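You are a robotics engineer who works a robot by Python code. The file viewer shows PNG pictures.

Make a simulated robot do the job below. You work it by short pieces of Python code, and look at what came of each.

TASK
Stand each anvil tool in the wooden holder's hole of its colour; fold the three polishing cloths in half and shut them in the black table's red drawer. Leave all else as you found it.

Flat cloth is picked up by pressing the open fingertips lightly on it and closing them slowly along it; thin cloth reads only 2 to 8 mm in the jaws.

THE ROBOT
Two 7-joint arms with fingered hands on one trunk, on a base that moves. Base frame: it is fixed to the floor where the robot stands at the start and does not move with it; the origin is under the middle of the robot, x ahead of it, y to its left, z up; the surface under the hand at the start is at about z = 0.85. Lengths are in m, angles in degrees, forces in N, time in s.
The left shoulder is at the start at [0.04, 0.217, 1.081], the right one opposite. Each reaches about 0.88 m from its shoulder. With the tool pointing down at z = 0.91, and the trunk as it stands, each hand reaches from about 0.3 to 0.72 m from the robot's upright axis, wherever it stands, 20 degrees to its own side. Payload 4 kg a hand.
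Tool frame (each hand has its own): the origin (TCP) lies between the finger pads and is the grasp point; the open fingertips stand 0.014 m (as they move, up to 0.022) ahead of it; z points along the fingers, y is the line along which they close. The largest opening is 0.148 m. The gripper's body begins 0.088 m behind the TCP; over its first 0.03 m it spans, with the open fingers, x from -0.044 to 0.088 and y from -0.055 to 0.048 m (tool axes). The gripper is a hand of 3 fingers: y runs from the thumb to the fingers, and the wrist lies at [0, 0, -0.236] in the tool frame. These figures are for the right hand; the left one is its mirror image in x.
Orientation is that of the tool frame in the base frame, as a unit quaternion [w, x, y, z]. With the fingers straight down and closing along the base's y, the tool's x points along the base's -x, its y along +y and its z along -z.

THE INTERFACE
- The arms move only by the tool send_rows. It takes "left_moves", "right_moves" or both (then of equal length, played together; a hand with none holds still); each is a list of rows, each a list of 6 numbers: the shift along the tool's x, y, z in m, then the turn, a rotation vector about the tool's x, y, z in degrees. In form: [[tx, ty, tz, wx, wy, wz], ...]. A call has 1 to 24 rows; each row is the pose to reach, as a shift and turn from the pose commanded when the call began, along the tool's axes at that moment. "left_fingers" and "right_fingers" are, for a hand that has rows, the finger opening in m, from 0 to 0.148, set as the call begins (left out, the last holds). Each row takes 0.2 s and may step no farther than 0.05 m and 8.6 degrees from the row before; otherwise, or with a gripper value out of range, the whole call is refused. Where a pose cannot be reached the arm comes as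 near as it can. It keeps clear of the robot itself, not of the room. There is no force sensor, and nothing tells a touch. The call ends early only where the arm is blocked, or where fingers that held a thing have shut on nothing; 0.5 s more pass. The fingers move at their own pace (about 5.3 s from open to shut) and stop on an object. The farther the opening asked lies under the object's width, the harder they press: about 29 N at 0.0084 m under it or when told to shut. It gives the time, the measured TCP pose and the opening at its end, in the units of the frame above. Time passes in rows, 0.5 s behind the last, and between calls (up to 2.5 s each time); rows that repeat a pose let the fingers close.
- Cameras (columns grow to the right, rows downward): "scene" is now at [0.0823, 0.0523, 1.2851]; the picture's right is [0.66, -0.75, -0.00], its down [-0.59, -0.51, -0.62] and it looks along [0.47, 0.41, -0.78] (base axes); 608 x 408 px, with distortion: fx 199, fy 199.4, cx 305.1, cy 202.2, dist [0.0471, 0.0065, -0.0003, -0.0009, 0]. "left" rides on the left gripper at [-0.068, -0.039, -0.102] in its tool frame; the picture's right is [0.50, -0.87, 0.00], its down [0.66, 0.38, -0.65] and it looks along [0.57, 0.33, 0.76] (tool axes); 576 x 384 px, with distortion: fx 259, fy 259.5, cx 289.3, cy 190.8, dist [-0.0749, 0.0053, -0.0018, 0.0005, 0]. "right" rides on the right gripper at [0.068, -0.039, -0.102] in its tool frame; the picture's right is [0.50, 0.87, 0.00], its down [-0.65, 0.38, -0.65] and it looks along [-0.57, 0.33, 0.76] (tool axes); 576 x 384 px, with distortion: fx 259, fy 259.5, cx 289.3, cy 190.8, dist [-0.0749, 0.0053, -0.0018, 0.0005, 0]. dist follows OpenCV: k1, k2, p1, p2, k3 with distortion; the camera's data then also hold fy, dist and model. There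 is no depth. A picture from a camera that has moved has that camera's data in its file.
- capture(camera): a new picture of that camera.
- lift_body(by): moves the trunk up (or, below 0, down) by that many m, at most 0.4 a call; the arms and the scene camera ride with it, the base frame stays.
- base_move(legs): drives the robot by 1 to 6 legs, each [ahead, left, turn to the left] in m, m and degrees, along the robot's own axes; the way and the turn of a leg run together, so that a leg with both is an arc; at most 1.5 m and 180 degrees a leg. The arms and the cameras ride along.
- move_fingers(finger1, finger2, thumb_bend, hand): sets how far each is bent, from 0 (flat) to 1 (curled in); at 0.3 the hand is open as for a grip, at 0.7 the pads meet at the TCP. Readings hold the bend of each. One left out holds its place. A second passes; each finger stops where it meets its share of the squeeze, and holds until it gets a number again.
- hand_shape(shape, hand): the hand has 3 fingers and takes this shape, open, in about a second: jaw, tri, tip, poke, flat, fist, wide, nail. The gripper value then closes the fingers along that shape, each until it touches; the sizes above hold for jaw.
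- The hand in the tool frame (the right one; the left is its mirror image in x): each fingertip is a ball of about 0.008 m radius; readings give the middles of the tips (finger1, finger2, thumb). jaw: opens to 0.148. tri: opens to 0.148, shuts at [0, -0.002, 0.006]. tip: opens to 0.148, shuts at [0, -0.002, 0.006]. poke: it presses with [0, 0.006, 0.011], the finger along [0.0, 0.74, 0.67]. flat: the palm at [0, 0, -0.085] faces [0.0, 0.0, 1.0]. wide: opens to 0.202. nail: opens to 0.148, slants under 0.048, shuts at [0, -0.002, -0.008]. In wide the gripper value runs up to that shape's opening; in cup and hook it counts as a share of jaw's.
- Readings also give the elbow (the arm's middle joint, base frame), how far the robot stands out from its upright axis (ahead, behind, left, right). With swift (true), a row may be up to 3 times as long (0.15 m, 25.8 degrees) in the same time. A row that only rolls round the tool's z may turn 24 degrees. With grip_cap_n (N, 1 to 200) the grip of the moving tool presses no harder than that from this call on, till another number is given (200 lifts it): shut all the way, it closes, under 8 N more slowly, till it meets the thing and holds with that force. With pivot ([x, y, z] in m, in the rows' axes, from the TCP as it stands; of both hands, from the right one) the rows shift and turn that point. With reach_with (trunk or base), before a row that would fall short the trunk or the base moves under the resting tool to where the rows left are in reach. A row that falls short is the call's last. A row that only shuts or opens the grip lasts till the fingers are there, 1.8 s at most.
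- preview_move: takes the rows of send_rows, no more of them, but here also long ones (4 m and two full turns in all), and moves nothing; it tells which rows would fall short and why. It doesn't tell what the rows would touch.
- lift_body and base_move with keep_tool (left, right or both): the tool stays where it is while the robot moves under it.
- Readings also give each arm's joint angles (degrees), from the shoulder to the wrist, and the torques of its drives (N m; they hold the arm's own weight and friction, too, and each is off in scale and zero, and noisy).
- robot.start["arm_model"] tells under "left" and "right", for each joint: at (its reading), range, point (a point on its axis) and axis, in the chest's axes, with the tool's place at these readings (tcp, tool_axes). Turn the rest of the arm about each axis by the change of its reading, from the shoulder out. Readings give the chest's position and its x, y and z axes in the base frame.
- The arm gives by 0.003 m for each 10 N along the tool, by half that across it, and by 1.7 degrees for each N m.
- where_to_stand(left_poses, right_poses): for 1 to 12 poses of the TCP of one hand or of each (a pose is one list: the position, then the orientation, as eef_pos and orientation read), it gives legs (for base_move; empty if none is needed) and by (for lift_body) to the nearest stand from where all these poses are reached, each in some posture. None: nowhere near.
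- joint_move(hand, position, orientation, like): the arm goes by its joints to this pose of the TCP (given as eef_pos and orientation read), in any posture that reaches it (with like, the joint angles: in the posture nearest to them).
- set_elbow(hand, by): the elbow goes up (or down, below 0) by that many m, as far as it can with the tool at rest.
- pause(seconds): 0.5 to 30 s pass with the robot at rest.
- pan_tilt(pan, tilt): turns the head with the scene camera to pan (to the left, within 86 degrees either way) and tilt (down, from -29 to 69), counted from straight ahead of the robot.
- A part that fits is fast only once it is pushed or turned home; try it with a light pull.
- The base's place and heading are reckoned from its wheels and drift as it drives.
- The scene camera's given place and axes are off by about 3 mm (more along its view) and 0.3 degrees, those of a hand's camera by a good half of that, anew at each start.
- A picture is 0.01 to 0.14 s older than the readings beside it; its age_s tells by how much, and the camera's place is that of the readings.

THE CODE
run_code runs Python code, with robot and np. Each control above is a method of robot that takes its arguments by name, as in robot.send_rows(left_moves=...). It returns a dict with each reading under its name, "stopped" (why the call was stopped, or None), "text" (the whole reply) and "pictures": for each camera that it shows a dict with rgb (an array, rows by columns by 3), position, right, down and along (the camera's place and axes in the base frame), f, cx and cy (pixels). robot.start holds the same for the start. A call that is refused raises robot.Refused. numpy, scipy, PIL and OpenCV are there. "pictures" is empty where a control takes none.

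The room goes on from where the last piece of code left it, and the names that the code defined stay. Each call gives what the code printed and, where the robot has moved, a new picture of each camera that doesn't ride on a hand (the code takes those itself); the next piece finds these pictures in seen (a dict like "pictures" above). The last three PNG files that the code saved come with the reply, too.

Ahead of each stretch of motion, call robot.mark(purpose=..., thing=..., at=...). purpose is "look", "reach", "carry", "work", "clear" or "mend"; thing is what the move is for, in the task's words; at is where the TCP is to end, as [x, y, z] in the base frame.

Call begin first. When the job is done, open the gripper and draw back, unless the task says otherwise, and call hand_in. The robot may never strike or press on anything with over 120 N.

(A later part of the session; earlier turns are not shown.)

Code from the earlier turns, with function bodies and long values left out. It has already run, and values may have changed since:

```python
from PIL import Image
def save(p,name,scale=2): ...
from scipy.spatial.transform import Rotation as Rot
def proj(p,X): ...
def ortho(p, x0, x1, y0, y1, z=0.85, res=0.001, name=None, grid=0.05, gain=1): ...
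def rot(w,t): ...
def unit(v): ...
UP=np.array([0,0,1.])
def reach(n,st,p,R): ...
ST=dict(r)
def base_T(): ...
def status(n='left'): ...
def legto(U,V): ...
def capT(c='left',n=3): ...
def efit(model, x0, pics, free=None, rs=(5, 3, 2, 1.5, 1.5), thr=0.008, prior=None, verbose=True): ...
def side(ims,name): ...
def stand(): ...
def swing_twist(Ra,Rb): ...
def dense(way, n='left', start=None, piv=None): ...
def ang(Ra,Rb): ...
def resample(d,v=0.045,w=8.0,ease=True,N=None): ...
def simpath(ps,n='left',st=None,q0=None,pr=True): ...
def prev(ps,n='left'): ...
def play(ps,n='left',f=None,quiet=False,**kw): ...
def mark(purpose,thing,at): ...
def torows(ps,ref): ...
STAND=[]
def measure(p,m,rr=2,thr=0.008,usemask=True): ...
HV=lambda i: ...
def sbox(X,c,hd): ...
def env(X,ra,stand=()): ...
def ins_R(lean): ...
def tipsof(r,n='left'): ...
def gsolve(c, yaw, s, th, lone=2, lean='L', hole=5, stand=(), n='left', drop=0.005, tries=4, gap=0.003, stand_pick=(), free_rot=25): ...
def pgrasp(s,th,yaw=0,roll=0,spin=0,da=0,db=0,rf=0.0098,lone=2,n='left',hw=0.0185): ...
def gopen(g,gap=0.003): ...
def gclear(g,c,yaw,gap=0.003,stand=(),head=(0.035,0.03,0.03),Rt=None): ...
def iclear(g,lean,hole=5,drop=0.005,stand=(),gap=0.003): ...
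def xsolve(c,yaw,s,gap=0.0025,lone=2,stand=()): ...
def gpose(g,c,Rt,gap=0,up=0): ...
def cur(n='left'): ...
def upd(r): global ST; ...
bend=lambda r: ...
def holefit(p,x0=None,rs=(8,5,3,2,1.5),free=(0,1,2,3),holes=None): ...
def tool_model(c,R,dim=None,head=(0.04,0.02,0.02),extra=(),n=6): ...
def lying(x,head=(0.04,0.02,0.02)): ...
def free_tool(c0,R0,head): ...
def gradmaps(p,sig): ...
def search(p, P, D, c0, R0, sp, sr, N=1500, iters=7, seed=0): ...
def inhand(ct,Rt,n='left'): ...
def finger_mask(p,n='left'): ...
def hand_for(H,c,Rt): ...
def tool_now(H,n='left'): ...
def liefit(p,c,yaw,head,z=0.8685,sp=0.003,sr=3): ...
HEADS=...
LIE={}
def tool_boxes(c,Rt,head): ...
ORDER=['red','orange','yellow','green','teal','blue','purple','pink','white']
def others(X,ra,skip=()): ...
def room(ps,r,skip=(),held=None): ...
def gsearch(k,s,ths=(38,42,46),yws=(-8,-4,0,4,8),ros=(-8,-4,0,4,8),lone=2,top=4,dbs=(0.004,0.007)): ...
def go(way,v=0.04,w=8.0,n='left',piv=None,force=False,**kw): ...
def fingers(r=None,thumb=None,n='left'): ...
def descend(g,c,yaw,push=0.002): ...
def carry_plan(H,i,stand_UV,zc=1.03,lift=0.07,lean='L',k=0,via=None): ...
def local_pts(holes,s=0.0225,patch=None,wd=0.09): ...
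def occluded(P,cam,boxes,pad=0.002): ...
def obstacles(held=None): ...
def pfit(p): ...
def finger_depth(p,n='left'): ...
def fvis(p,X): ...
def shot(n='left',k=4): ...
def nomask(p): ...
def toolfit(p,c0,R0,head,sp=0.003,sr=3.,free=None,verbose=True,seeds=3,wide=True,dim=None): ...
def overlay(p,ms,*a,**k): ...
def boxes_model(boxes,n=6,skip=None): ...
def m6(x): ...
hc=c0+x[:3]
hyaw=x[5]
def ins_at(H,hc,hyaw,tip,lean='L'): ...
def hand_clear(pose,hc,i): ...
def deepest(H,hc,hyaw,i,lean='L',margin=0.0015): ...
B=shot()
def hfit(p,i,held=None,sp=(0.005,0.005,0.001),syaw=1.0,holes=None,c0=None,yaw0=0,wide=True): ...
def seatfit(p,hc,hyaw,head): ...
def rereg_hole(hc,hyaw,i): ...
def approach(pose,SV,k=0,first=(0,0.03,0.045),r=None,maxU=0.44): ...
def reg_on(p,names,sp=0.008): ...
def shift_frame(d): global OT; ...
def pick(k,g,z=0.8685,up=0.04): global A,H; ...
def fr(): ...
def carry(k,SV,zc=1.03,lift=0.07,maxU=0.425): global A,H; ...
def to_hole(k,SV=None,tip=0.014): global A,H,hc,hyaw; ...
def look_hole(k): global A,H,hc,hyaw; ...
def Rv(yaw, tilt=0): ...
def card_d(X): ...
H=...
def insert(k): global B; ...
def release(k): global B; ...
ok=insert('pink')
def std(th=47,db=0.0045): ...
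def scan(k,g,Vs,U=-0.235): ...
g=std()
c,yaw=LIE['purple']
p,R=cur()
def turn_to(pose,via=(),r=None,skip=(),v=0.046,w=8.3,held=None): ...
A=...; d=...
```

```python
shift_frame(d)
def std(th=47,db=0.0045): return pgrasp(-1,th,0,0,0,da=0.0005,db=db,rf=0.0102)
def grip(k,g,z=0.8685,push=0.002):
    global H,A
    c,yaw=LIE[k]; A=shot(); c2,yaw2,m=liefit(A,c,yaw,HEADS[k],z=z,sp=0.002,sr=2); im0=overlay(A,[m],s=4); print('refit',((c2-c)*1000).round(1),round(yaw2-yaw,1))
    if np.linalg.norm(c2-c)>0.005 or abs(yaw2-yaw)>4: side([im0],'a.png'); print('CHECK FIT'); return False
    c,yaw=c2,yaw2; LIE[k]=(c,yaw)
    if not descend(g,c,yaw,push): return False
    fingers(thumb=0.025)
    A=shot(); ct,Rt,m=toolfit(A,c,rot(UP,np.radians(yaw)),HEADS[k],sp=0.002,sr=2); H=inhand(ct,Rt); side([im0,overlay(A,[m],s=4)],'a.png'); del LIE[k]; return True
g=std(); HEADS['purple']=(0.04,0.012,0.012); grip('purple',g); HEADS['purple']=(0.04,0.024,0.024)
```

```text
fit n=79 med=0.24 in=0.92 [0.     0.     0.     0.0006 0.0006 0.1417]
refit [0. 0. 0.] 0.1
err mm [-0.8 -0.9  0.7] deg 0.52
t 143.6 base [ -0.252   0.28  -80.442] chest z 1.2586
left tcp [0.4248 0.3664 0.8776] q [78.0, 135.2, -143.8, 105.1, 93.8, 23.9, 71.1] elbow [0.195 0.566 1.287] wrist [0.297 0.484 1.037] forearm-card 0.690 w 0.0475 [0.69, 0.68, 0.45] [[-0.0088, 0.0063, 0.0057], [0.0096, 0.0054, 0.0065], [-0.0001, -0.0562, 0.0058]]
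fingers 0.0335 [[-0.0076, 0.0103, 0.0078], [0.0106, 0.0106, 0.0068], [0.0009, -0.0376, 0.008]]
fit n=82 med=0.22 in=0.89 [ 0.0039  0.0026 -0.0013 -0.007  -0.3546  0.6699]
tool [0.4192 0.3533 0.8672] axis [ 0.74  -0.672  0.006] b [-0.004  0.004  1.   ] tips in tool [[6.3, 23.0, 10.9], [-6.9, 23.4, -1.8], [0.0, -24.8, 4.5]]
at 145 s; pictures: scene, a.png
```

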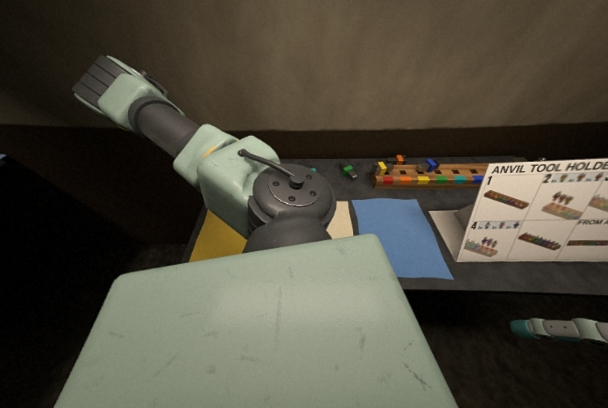

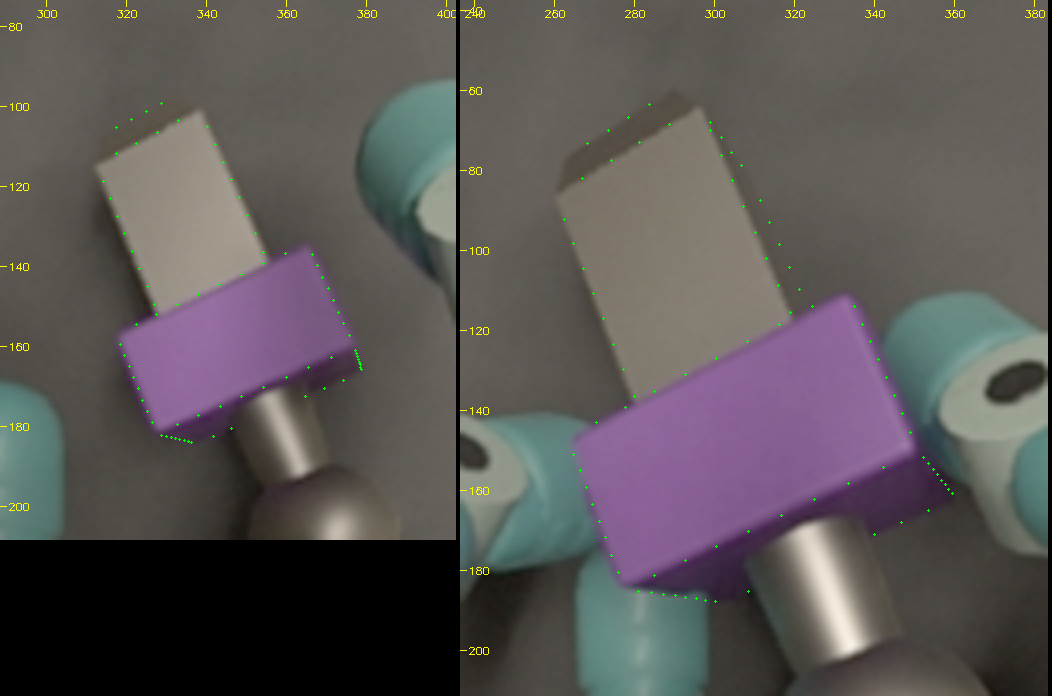

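```python
def held_ok():
    f=np.array(ST['left_fingertips']); ok=ST['left_gripper_width']>0.029 and f[:2,1].mean()>0.0068; print('held',ok,ST['left_gripper_width'],f[:2,1]); return ok
SV=(-0.228,-0.24)
if carry('purple',SV) and held_ok(): to_hole('purple',SV); held_ok()
```

```text
0 23 left hand would fall short: row 20, 21, 22, 23 (row 20: joint 5, 7 at its end (1 is at the {'wall': 100.0, 'table': 62.9, 'holder': 98.8, 'tools': 53.8, 'card': 271.1} None
1 31 every row is in reach {'wall': 115.5, 'table': 62.5, 'holder': 98.8, 'tools': 53.4, 'card': 271.1} (28, array([ -2., 125., -63., 110.,  55.,  30., -62.]))
err mm [ 2.4 -0.7 -0.8] deg 0.36
t 152.0 base [ -0.252   0.28  -80.442] chest z 1.2588
left tcp [0.3899 0.0538 1.0339] q [14.8, 121.9, -68.3, 110.9, 34.5, 19.2, -39.8] elbow [0.284 0.364 1.426] wrist [0.387 0.215 1.206] forearm-card 0.452 w 0.0335 [0.67, 0.66, 0.56] [[-0.0078, 0.01, 0.0084], [0.0101, 0.0095, 0.0082], [0.0009, -0.0376, 0.008]]
fit n=66 med=0.18 in=0.89 [ 0.0005  0.0013  0.0001 -2.5299  1.7943  0.9126]
tool [0.4042 0.045  1.0295] axis [-0.017 -0.034 -0.999] b [-0.05   0.998 -0.033] tips in tool [[7.0, 22.6, 10.6], [-4.9, 23.0, -2.8], [-0.3, -24.5, 2.2]]
held True 0.0335 [0.01   0.0095]
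arm over card 0.181
t 155.5 base [ -0.224  -0.245 -80.142] chest z 1.2588
left tcp [ 0.416  -0.4662  1.0338] q [15.2, 122.0, -68.9, 111.0, 34.5, 19.3, -40.0] elbow [ 0.308 -0.155  1.426] wrist [ 0.412 -0.305  1.206] forearm-card 0.201 w 0.0335 [0.67, 0.66, 0.56] [[-0.0078, 0.01, 0.0084], [0.0101, 0.0095, 0.0082], [0.0009, -0.0376, 0.008]]
err mm [-1.   0.6  0.4] deg 0.36
t 157.7 base [ -0.224  -0.245 -80.142] chest z 1.2588
left tcp [ 0.41   -0.4613  0.9701] q [18.6, 113.3, -73.1, 108.4, 33.2, 14.3, -44.3] elbow [ 0.331 -0.155  1.375] wrist [ 0.411 -0.306  1.147] forearm-card 0.178 w 0.0335 [0.67, 0.66, 0.56] [[-0.0078, 0.01, 0.0084], [0.0101, 0.0095, 0.0082], [0.0009, -0.0376, 0.008]]
fit n=76 med=0.33 in=0.72 [-0.0003 -0.0014 -0.0008 -1.1453 -0.895  -0.6588]
tool [ 0.4238 -0.4721  0.9647] axis [ 0.012  0.015 -1.   ] b [-0.026  1.     0.015] tips in tool [[6.1, 22.1, 12.3], [-6.0, 22.7, -0.8], [-0.8, -24.9, 3.1]]
fit n=64 med=0.16 in=1.00 [-0.0016  0.0059 -0.0003  0.6255]
hole [ 0.4224 -0.4698  0.9007] 0.63 tip [ 0.4243 -0.4714  0.9148]
held True 0.0335 [0.01   0.0095]
at 158 s; pictures: scene, a.png
```

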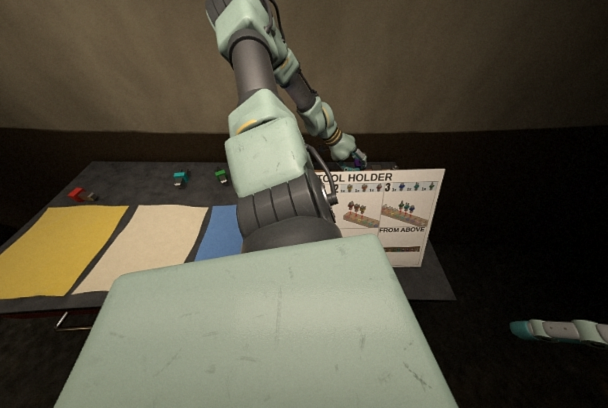

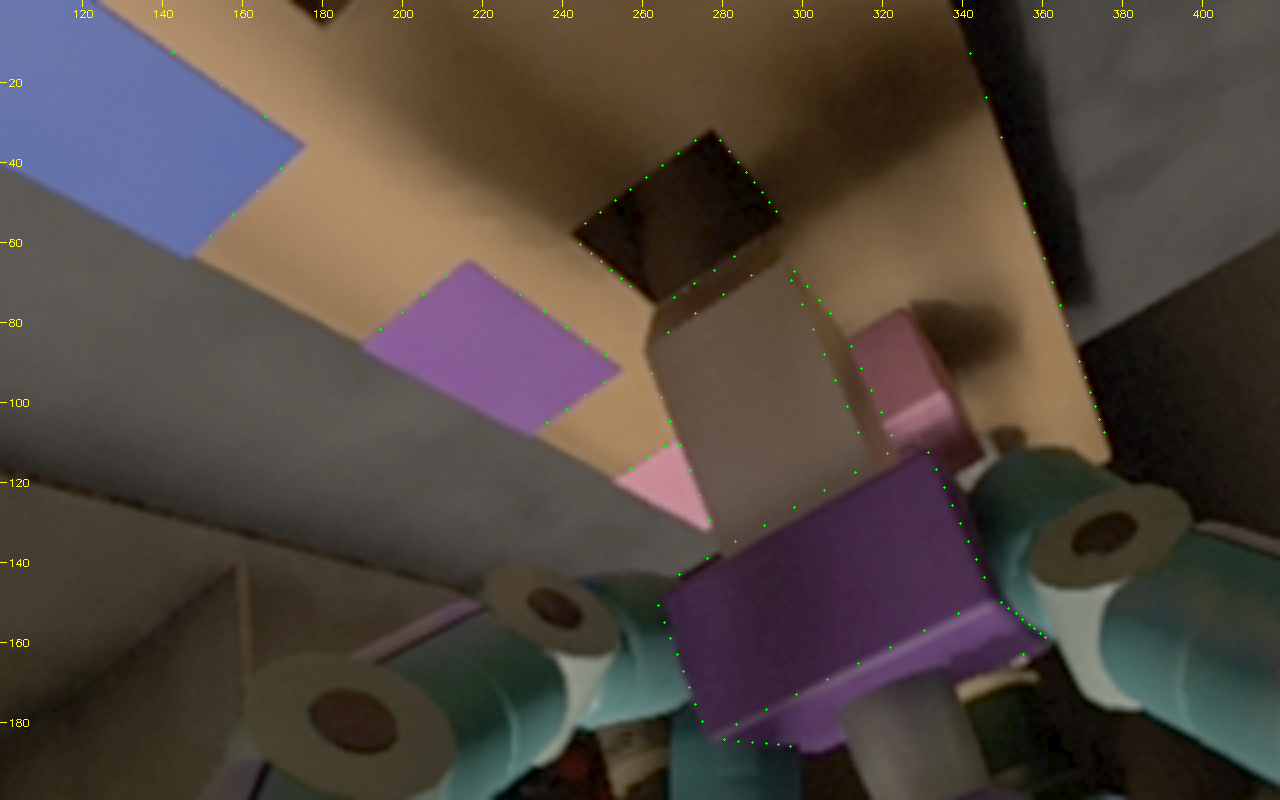

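```python
def escore(p,m):
    idx,mm,nn=measure(nomask(p),m,2.0); d=np.abs(((proj(p,m[0][idx])-mm)*nn).sum(1)); return float(np.exp(-(d/0.7)**2).sum())/len(m[0])
def bestfit(p,c0,R0,head,sp=0.0012,sr=1.5,n=10):
    rng=np.random.default_rng(1); out=[]
    for j in range(n):
        d=rng.normal(size=6)*(j>0); c1=c0+d[:3]*sp*0.8; R1=R0@Rot.from_rotvec(np.radians(d[3:]*sr*0.8)).as_matrix()
        ct,Rt,m=toolfit(p,c1,R1,head,sp=sp*2,sr=sr*2,wide=(j==1),verbose=False,seeds=2); out.append((escore(p,m)-0.01*(np.linalg.norm(ct-c0)/sp)**2*0.3-0.003*(ang(Rt,R0)/sr)**2,ct,Rt,m))
    out.sort(key=lambda x:-x[0]); print('scores',[round(o[0],2) for o in out[:5]],'tips',[((o[1]+o[2][:,0]*0.05-c0-R0[:,0]*0.05)*1000).round(1).tolist() for o in out[:3]]); return out[0][1:]
ct,Rt,m=bestfit(A,*tool_now(H),(0.04,0.012,0.012)); H=inhand(ct,Rt); overlay(A,[m],'a.png',s=6)
```

```text
scores [np.float64(0.61), np.float64(0.6), np.float64(0.57), np.float64(0.57), np.float64(0.57)] tips [[-0.0, -0.3, 0.2], [0.0, -0.3, 0.3], [-0.0, -0.4, 0.2]]
tool [ 0.4233 -0.4721  0.9649] axis [ 0.02   0.007 -1.   ] b [-0.007  1.     0.007] tips in tool [[6.1, 22.0, 11.9], [-6.0, 22.2, -1.4], [-0.4, -25.2, 3.5]]
at 158 s; pictures: a.png
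```

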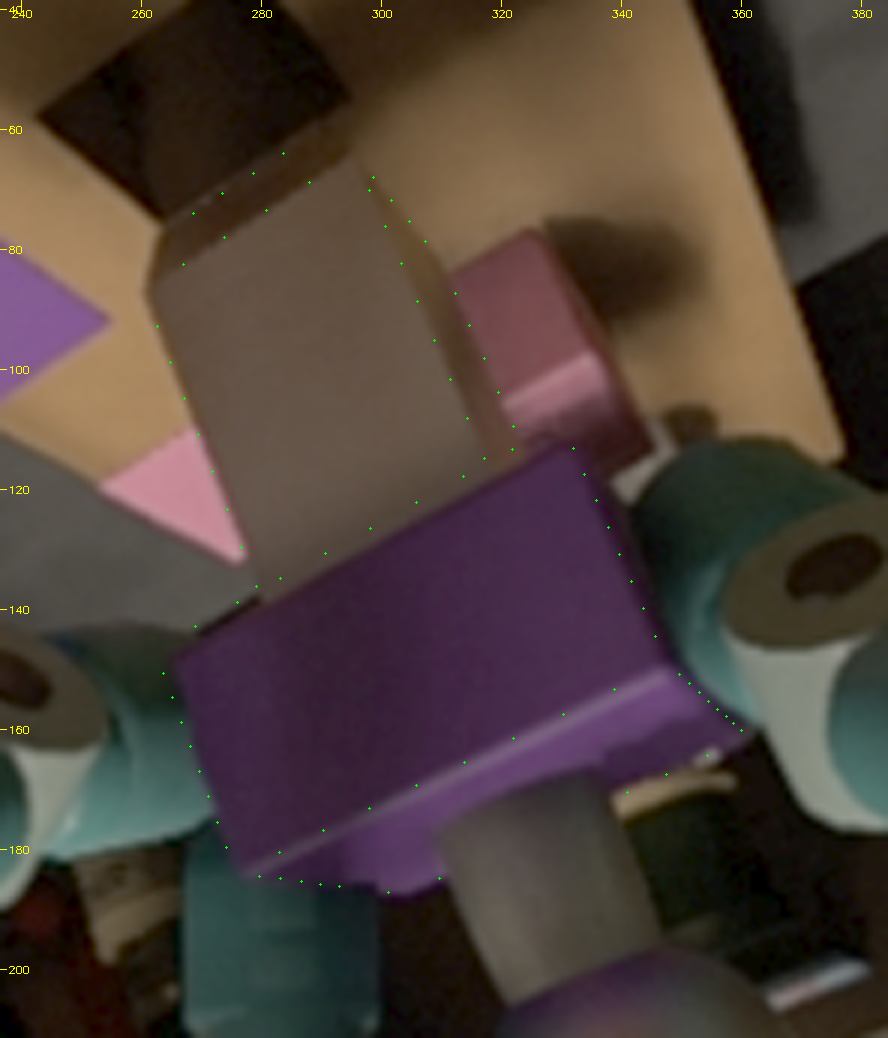

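```python
def colour_pic(p,c,R):
    # picture whose first channel is the collar's own hue
    uv=proj(p,c+R[:,2]*0.0185)[0].round().astype(int); a=p['rgb'].astype(float); col=unit(a[uv[1]-4:uv[1]+5,uv[0]-4:uv[0]+5].reshape(-1,3).mean(0)); return col
ct2,Rt2,m=toolfit(A,ct+[0.0005,0.0014,0.0006],Rt@Rot.from_rotvec(np.radians([0.5,0.8,0.5])).as_matrix(),(0.04,0.012,0.012),sp=0.002,sr=2,wide=False); print(escore(A,m)); overlay(A,[m],'c.png',s=5)
H=inhand((ct2+ct+[0.0005,0.0014,0.0006])/2,Rt2)
ok=insert('purple'); print(ok)
if ok: release('purple')
```

```text
fit n=73 med=0.20 in=0.90 [-0.0005 -0.0015 -0.0006 -0.4925 -0.8501 -0.5041]
0.6046369822461081
tool [ 0.4236 -0.4714  0.9652] axis [ 0.02   0.008 -1.   ] b [-0.007  1.     0.008] tips in tool [[6.4, 22.3, 11.2], [-5.7, 22.5, -2.0], [-0.1, -25.0, 2.8]]
to -0.033 every row is in reach
err mm [-0.7 -1.4 -0.4] deg 0.26
t 159.8 base [ -0.224  -0.245 -80.142] chest z 1.2588
left tcp [ 0.4092 -0.4608  0.9225] q [24.9, 106.5, -80.5, 104.1, 34.8, 14.0, -49.0] elbow [ 0.343 -0.155  1.33 ] wrist [ 0.414 -0.305  1.099] forearm-card 0.167 w 0.0335 [0.67, 0.66, 0.56] [[-0.0078, 0.01, 0.0084], [0.0101, 0.0095, 0.0082], [0.0009, -0.0376, 0.008]]
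fit n=44 med=0.20 in=0.73 [ 0.0001 -0.0033 -0.0008 -1.9189  0.3444  0.3114]
collar from hole mm [ 0.3 -4.5 15.8]
False
at 160 s; pictures: scene, c.png, a.png
```

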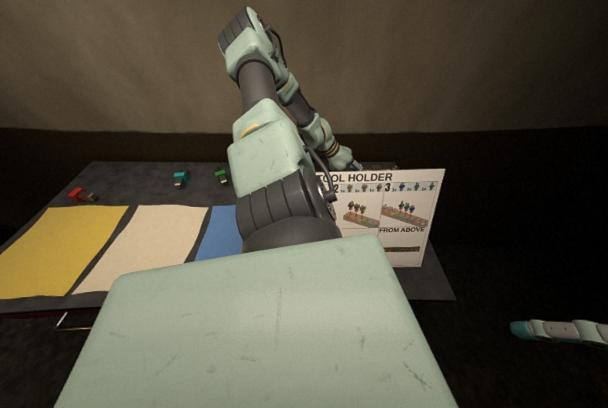

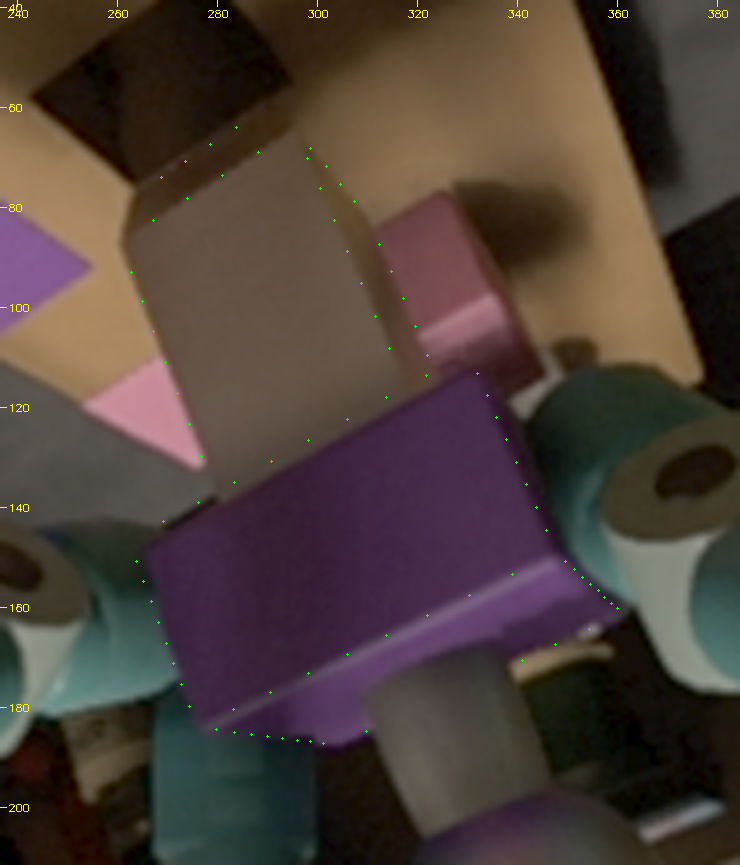

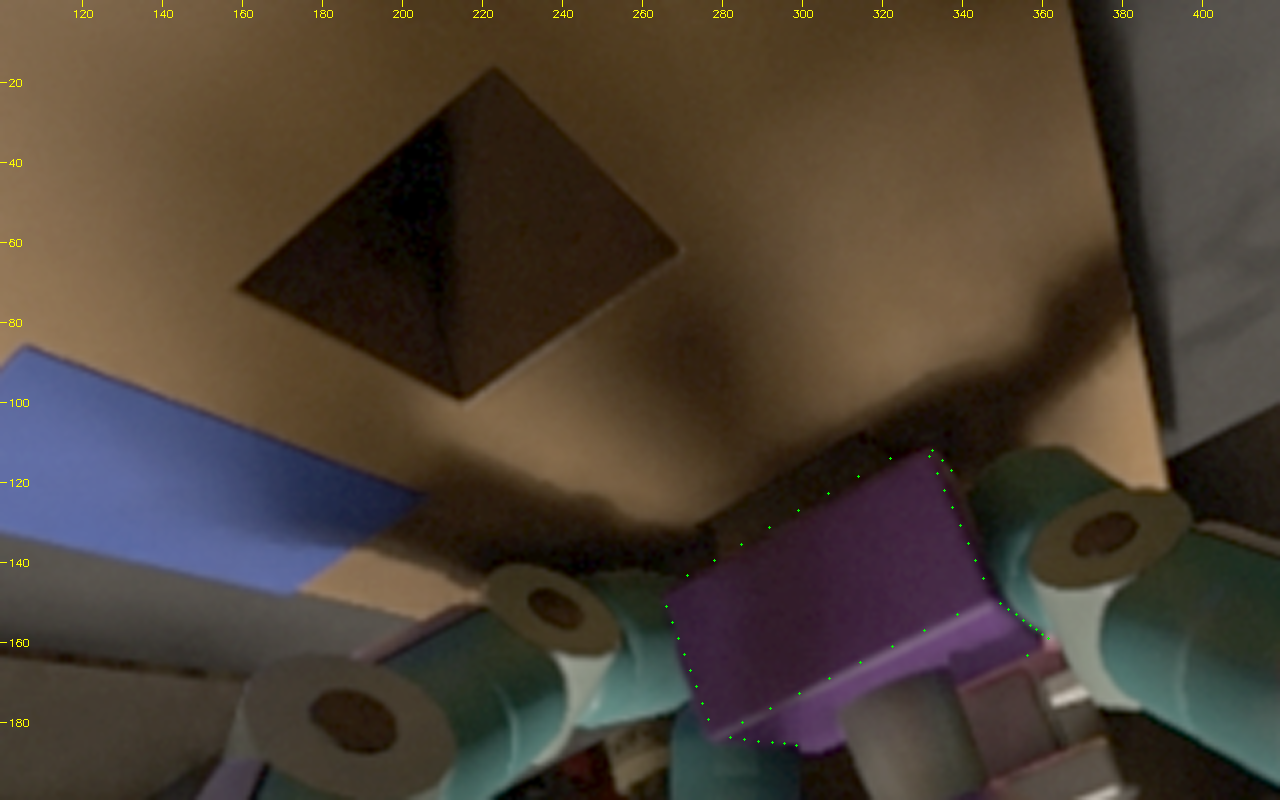

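```python
import inspect
release('purple')
print(STAND, base_T())
S=capT('scene',3); save(S,'s.png') if False else None
```

```text
fingers 0.0515 [[-0.0095, 0.0043, 0.006], [0.0111, 0.0034, 0.0059], [-0.0003, -0.0619, 0.0066]]
err mm [ 4.8  0.2 -1.3] deg 0.70
t 162.2 base [ -0.224  -0.245 -80.142] chest z 1.2588
left tcp [ 0.4044 -0.4212  0.9625] q [26.8, 114.9, -85.1, 109.1, 33.8, 19.1, -51.1] elbow [ 0.323 -0.13   1.374] wrist [ 0.409 -0.265  1.139] forearm-card 0.173 w 0.0472 [0.69, 0.68, 0.44] [[-0.0087, 0.0054, 0.0055], [0.0109, 0.0067, 0.0059], [0.0009, -0.0568, 0.0062]]
fit n=78 med=0.20 in=0.96 [ 0.0002  0.0003 -0.0003 -0.0215]
fit n=52 med=0.15 in=0.90 [ 0.0013  0.0025  0.0001 -2.6503]
seat offset mm [1.3 2.5 0.1] yaw -2.7
[8, 7, 6] (np.float64(-0.21996080124981335), np.float64(-0.24416467422097077), np.float64(-80.74570598642194))
at 162 s; pictures: scene, b.png
```

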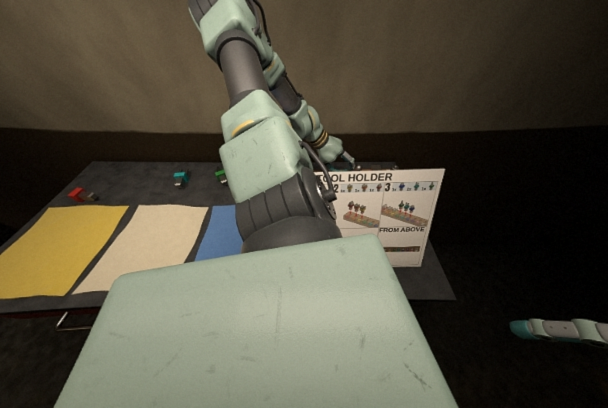

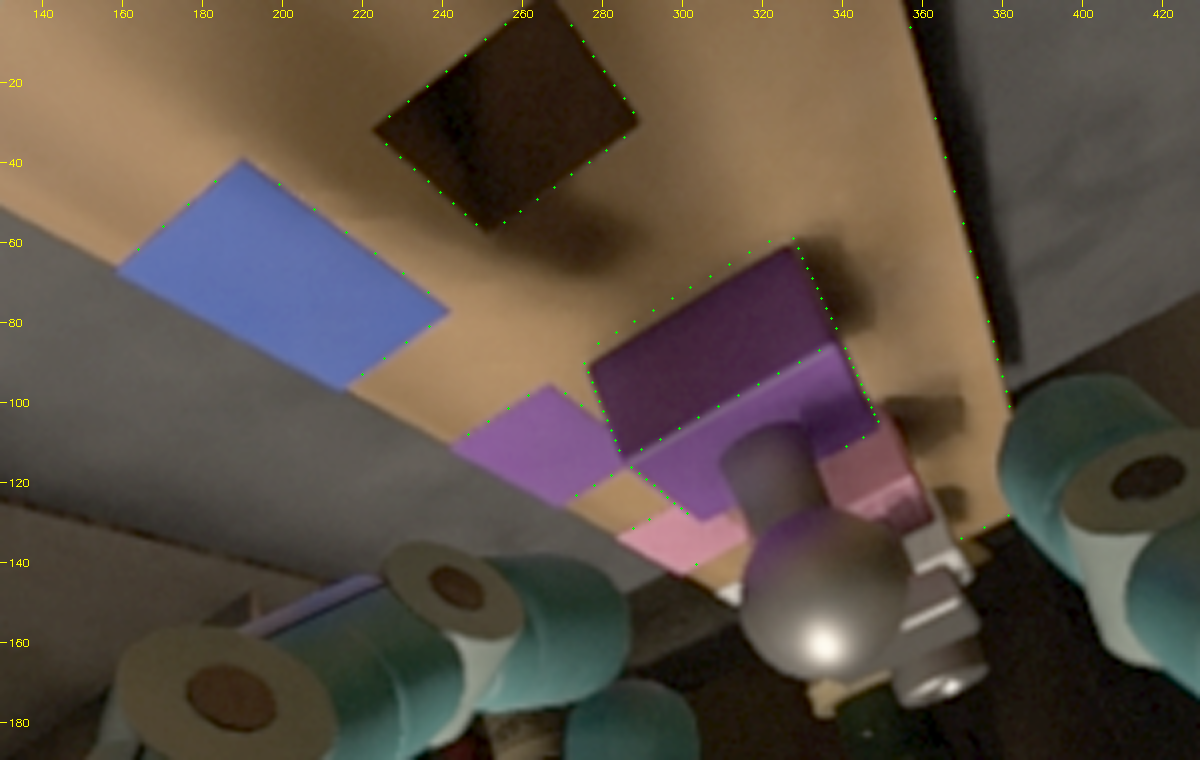

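```python
g=std(); c,yaw=LIE['blue']; print(c,yaw,g['r'])
print(room([gpose(g,c,yaw,0.003,0.004),gpose(g,c,yaw,-0.002)],g['r']+[0,0,0.008],['blue']))
hov=gpose(g,c,yaw,0.003,0.05)
p,R=cur(); print(np.degrees(swing_twist(R,hov[1])[0]),np.degrees(swing_twist(R,hov[1])[1]))
ps=resample(dense([(p+[0,0.05,0.04],R),hov]),v=0.046,w=8.3); print(len(ps),prev(ps),room(ps,fr())); simpath(ps)
ps2=resample(dense([hov,gpose(g,c,yaw)],start=ps[-1])); print(prev(ps+ps2))
```

```text
[ 0.43541999 -0.23845012  0.9183445 ] 84.6434909887746 [0.0102003  0.0102003  0.04749985]
{'wall': 83.9, 'table': 55.9, 'holder': 4.9, 'tools': 63.3, 'card': 127.6}
[88.3895515  -6.11529927  2.31931848] 3.55716649578805
14 every row is in reach {'wall': 87.5, 'table': 104.2, 'holder': 53.2, 'tools': 22.4, 'card': 121.7}
cost 38 mg 14 cl 0.092 end [-46. 131. -36. 105. -79.  61.  58.] psi 0
every row is in reach
at 162 s; pictures: scene
```

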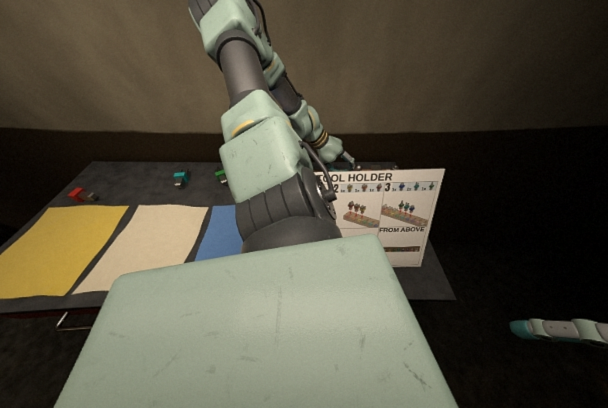

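```python
mark('reach','blue anvil tool',gpose(g,c,yaw)[0])
r=play(ps)
A=shot(); c2,yaw2,m=liefit(A,c,yaw,HEADS['blue'],z=0.9195,sp=0.004,sr=4); print(((c2-c)*1000).round(1),yaw2-yaw); overlay(A,[m],'a.png',s=3)
```

```text
err mm [-0.8  1.3 -0.3] deg 0.19
t 165.6 base [ -0.22   -0.244 -80.746] chest z 1.2594
left tcp [ 0.4102 -0.2385  0.9764] q [-62.4, 146.4, -46.8, 105.9, -38.5, 37.2, 38.6] elbow [ 0.259 -0.474  1.378] wrist [ 0.394 -0.41   1.138] forearm-card 0.152 w 0.0464 [0.69, 0.68, 0.45] [[-0.0079, 0.0048, 0.006], [0.0109, 0.0067, 0.0059], [-0.0003, -0.0556, 0.0055]]
fit n=78 med=0.44 in=0.60 [ 0.0033  0.0025  0.     -0.0082 -0.0007 19.519 ]
[3.3 2.5 1.2] 19.51897882447531
at 166 s; pictures: scene, a.png
```

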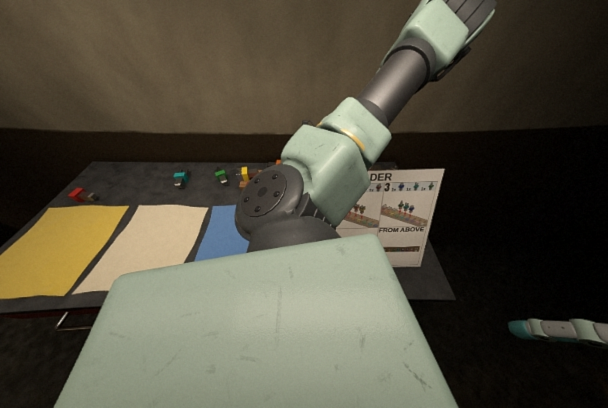

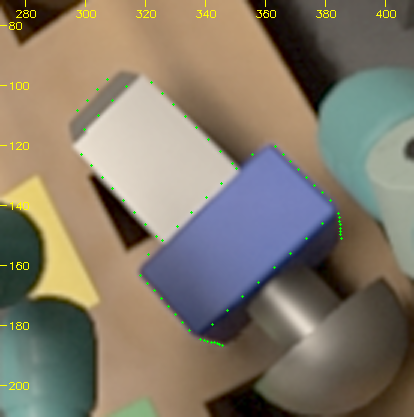

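```python
c3,yaw3,m=liefit(A,c2,yaw2,HEADS['blue'],z=0.9195,sp=0.003,sr=4); print(c3,yaw3)
ct,Rt,m2=toolfit(A,c3,rot(UP,np.radians(yaw3)),HEADS['blue'],sp=0.002,sr=4); print(ct,Rt.round(3))
side([overlay(A,[m],s=4),overlay(A,[m2],s=4)],'a.png')
Image.fromarray(A['rgb']).resize((1152,768)).save('b.png')
ortho(A,0.36,0.50,-0.33,-0.15,z=0.938,res=0.0002,name='c.png',grid=0.01);
```

```text
fit n=78 med=0.38 in=0.62 [-0.      0.     -0.     -0.0001 -0.0008  0.0023]
[ 0.43874536 -0.23598442  0.9195    ] 104.16478462504158
fit n=75 med=0.20 in=0.76 [-0.0002  0.0005 -0.0027 -0.7668 -0.4335 -0.782 ]
[ 0.43852046 -0.23546298  0.91681924] [[-0.231 -0.973 -0.011]
 [ 0.973 -0.231 -0.011]
 [ 0.008 -0.013  1.   ]]
at 166 s; pictures: a.png, b.png, c.png
```

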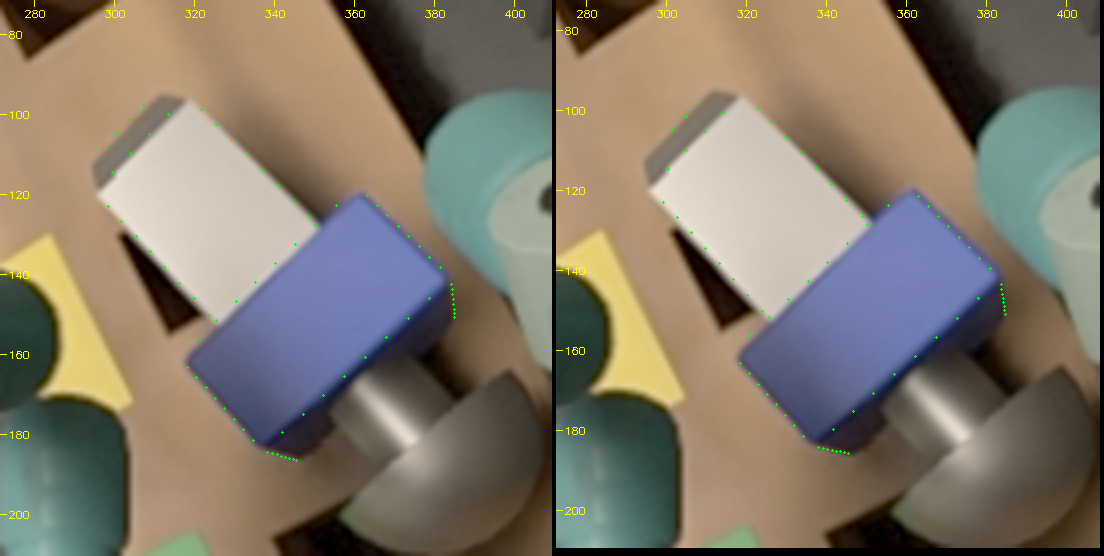

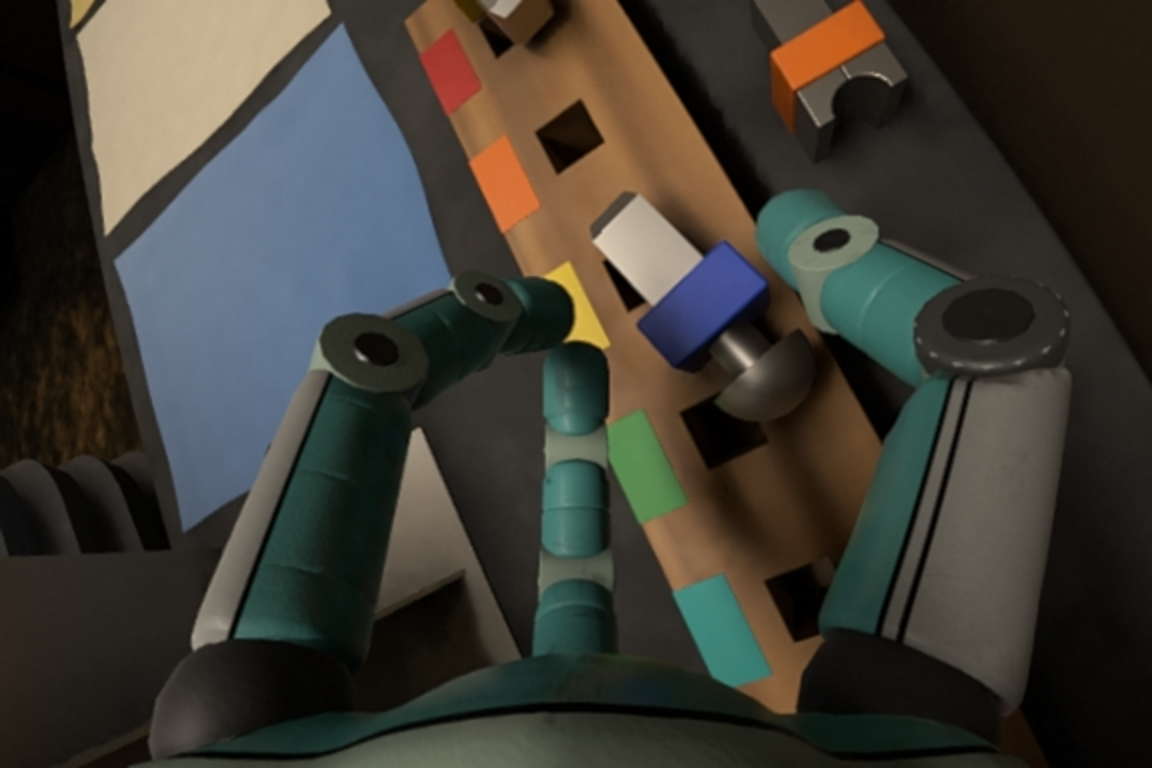

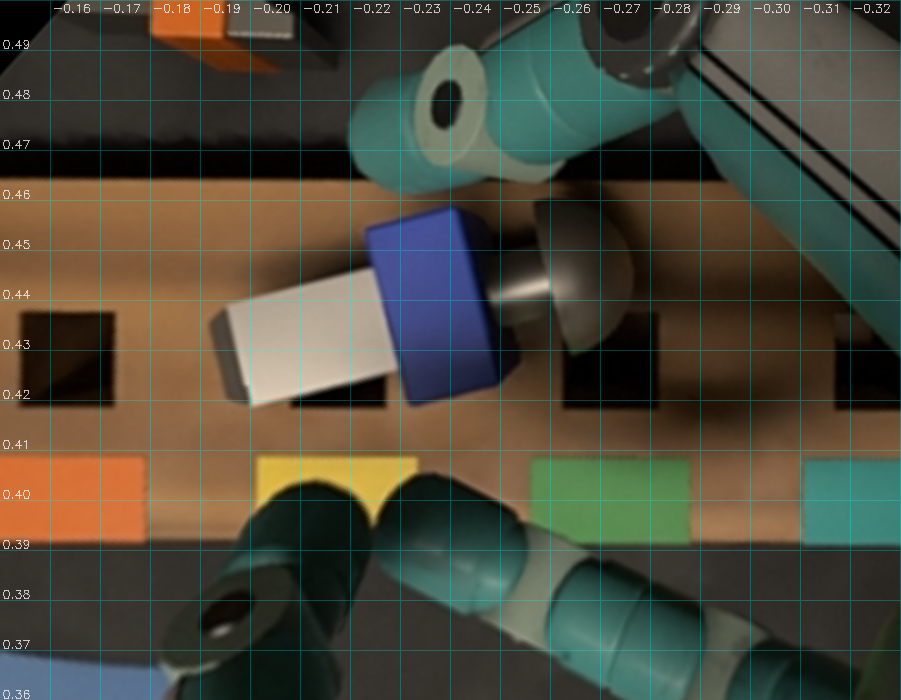

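```python
c=np.array([0.4386,-0.2356,0.9185]); yaw=103.6; LIE['blue']=(c,yaw)
way=[gpose(g,c,yaw,0.003,0.03),gpose(g,c,yaw,0.0025,0.009),gpose(g,c,yaw,0.001,0.002),gpose(g,c,yaw,-0.002,0)]
ps=resample(dense(way[:1]),v=0.018,w=7)+[gpose(g,c,yaw,0.003,0.018)]+way[1:]
print(len(ps),prev(ps),room(ps,fr(),['blue']),fr()); simpath(ps)
print(robot.preview_move(left_moves=torows(ps,cur()))['text'])
```

```text
8 every row is in reach {'wall': 59.6, 'table': 54.4, 'holder': 3.4, 'tools': 53.4, 'card': 130.5} [0.0092414, 0.012789400000000001, 0.0556]
cost 19 mg 9 cl 0.101 end [-50. 112. -19.  84. -87.  87.  53.] psi -20
every row is in reach
left fingertips at the last pose, as now bent (base frame): [[0.823, -0.092, 0.929], [0.827, -0.104, 0.916], [0.881, -0.072, 0.923]]
at 166 s; pictures: scene
```

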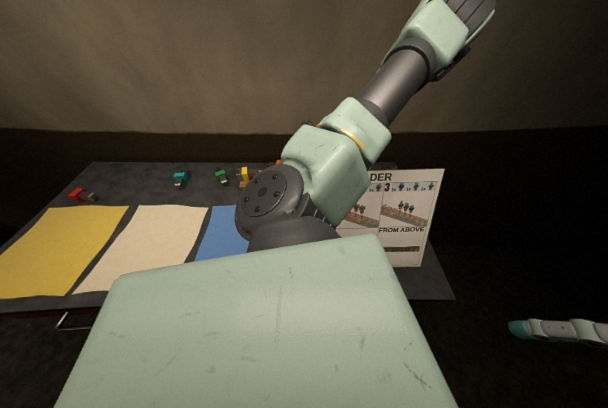

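```python
r=play(ps)
if not r['stopped']:
    fingers(thumb=0.025); held_ok()
    A=shot(); ct,Rt,m=toolfit(A,c,rot(UP,np.radians(yaw)),HEADS['blue'],sp=0.002,sr=2); H=inhand(ct,Rt); print(ct,H); overlay(A,[m],'a.png',s=4); del LIE['blue']
```

```text
err mm [-1.6 -0.8  1. ] deg 0.31
t 167.8 base [ -0.22   -0.244 -80.746] chest z 1.2589
left tcp [ 0.4192 -0.2444  0.9279] q [-62.3, 128.3, -32.0, 86.0, -52.8, 65.5, 45.5] elbow [ 0.323 -0.396  1.337] wrist [ 0.46  -0.413  1.088] forearm-card 0.186 w 0.0468 [0.69, 0.68, 0.45] [[-0.0079, 0.0048, 0.006], [0.0109, 0.0067, 0.0059], [-0.0003, -0.0556, 0.0055]]
fingers 0.0338 [[-0.0077, 0.0079, 0.0062], [0.0103, 0.007, 0.0059], [0.0002, -0.0399, 0.0076]]
held True 0.0338 [0.0079 0.007 ]
fit n=69 med=0.21 in=0.74 [-0.0054 -0.0019 -0.0005 -0.7412  0.0581  2.8705]
tool [ 0.4332 -0.2375  0.918 ] axis [-0.284  0.959 -0.001] b [-0.013 -0.002  1.   ] tips in tool [[6.8, 22.3, 12.0], [-5.7, 22.1, -1.0], [0.1, -25.2, 5.0]]
[ 0.43322648 -0.23749121  0.91804447] (array([ 0.00487424, -0.0147986 ,  0.01010797]), array([[-0.67872255,  0.03812802, -0.73340436],
       [ 0.05017528,  0.99872535,  0.00548719],
       [ 0.73267874, -0.03307449, -0.6797705 ]]))
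at 169 s; pictures: scene, a.png
```

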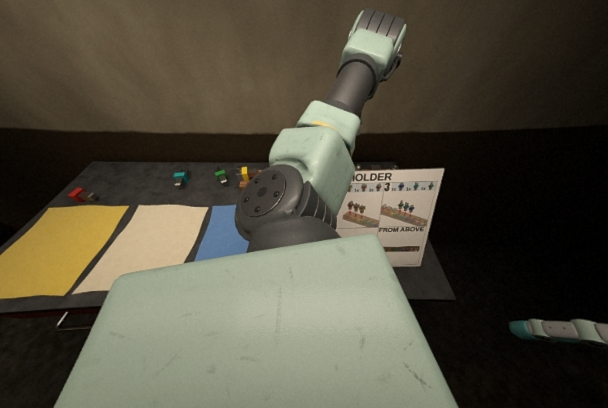

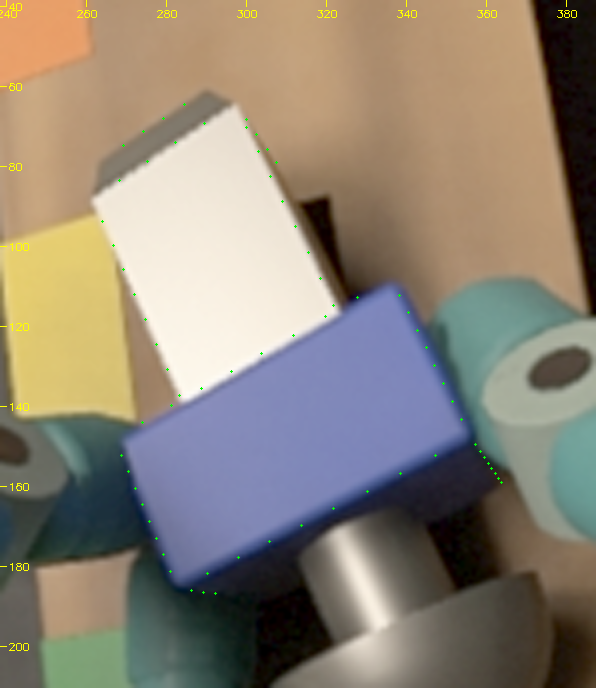

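```python
u,v,hd=base_T()
ok=carry('blue',(u,v),zc=0.985,lift=0.055)
print(ok, held_ok())
if ok: to_hole('blue',None)
```

```text
0 15 every row is in reach {'wall': 69.0, 'table': 80.3, 'holder': 29.3, 'tools': 30.9, 'card': 128.2} (28, array([  70.,  123., -105.,  112.,  -59.,   23.,   30.]))
err mm [-0.1  0.  -0.7] deg 0.44
t 172.6 base [ -0.22   -0.244 -80.746] chest z 1.2588
left tcp [ 0.409  -0.3976  0.9877] q [58.3, 122.0, -100.2, 112.8, -34.1, 17.0, 10.9] elbow [ 0.295 -0.048  1.344] wrist [ 0.403 -0.238  1.161] forearm-card 0.170 w 0.0338 [0.7, 0.67, 0.56] [[-0.0065, 0.0064, 0.0055], [0.0117, 0.0044, 0.0055], [-0.0005, -0.0422, 0.0092]]
fit n=68 med=0.23 in=0.84 [ 0.0024 -0.0009  0.     -0.6446 -3.524   1.8877]
tool [ 0.4273 -0.4085  0.9845] axis [-0.042  0.063 -0.997] b [-0.008  0.998  0.063] tips in tool [[7.0, 22.9, 12.4], [-6.3, 22.2, -0.2], [1.2, -25.3, 4.9]]
held False 0.0338 [0.0064 0.0044]
True False
err mm [-0.6 -0.  -0.1] deg 0.37
t 173.5 base [ -0.22   -0.244 -80.746] chest z 1.2588
left tcp [ 0.4061 -0.3923  0.9669] q [70.6, 122.8, -111.3, 112.6, -33.9, 14.5, 4.4] elbow [ 0.289 -0.027  1.307] wrist [ 0.394 -0.221  1.128] forearm-card 0.149 w 0.0338 [0.7, 0.67, 0.56] [[-0.0065, 0.0064, 0.0055], [0.0117, 0.0044, 0.0055], [-0.0005, -0.0422, 0.0092]]
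fit n=69 med=0.23 in=0.81 [ 0.      0.     -0.0001  0.1276 -0.2018 -0.0149]
tool [ 0.4245 -0.4037  0.9651] axis [ 0.004  0.001 -1.   ] b [0.001 1.    0.001] tips in tool [[7.0, 23.0, 12.3], [-6.4, 22.2, -0.2], [1.1, -25.2, 5.0]]
fit n=75 med=0.18 in=0.88 [-0.0006 -0.0003 -0.0006  0.1522]
hole [ 0.4234 -0.4084  0.9004] 0.15 tip [ 0.4247 -0.4037  0.9151]
at 173 s; pictures: scene, a.png
```

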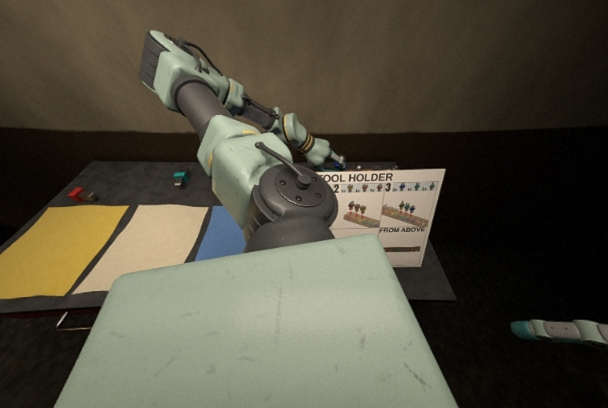

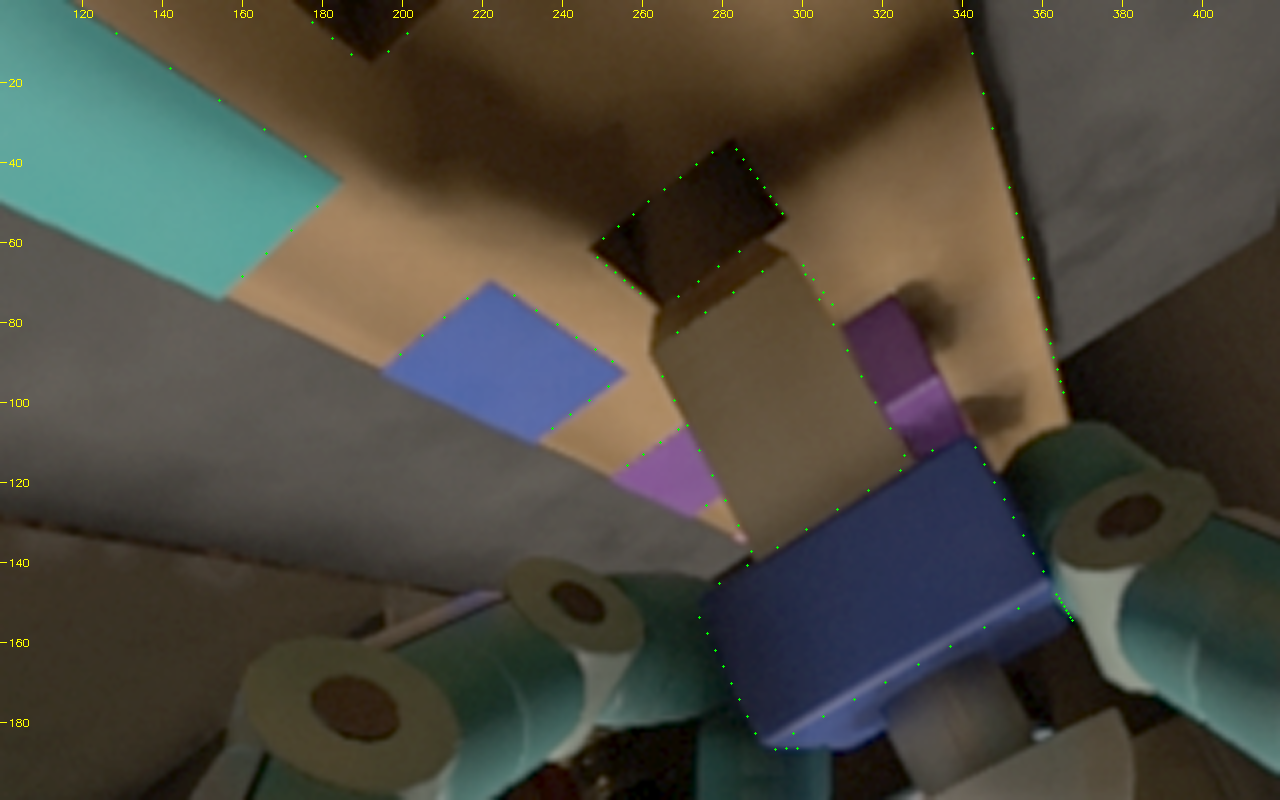

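```python
print(insert('blue'))
```

```text
to -0.029 every row is in reach
err mm [-0.5 -0.8  0.2] deg 0.32
t 175.4 base [ -0.22   -0.244 -80.746] chest z 1.2588
left tcp [ 0.4056 -0.3975  0.9237] q [79.9, 119.7, -122.2, 109.1, -33.1, 12.1, 1.0] elbow [ 0.297 -0.034  1.272] wrist [ 0.393 -0.226  1.085] forearm-card 0.137 w 0.0338 [0.7, 0.67, 0.56] [[-0.0065, 0.0064, 0.0055], [0.0117, 0.0044, 0.0055], [-0.0005, -0.0422, 0.0092]]
fit n=46 med=0.21 in=0.78 [-0.0003 -0.0009  0.0025  0.9682 10.9014  0.6516]
collar from hole mm [ 0.2 -1.3 23.8]
False
at 175 s; pictures: scene, a.png
```

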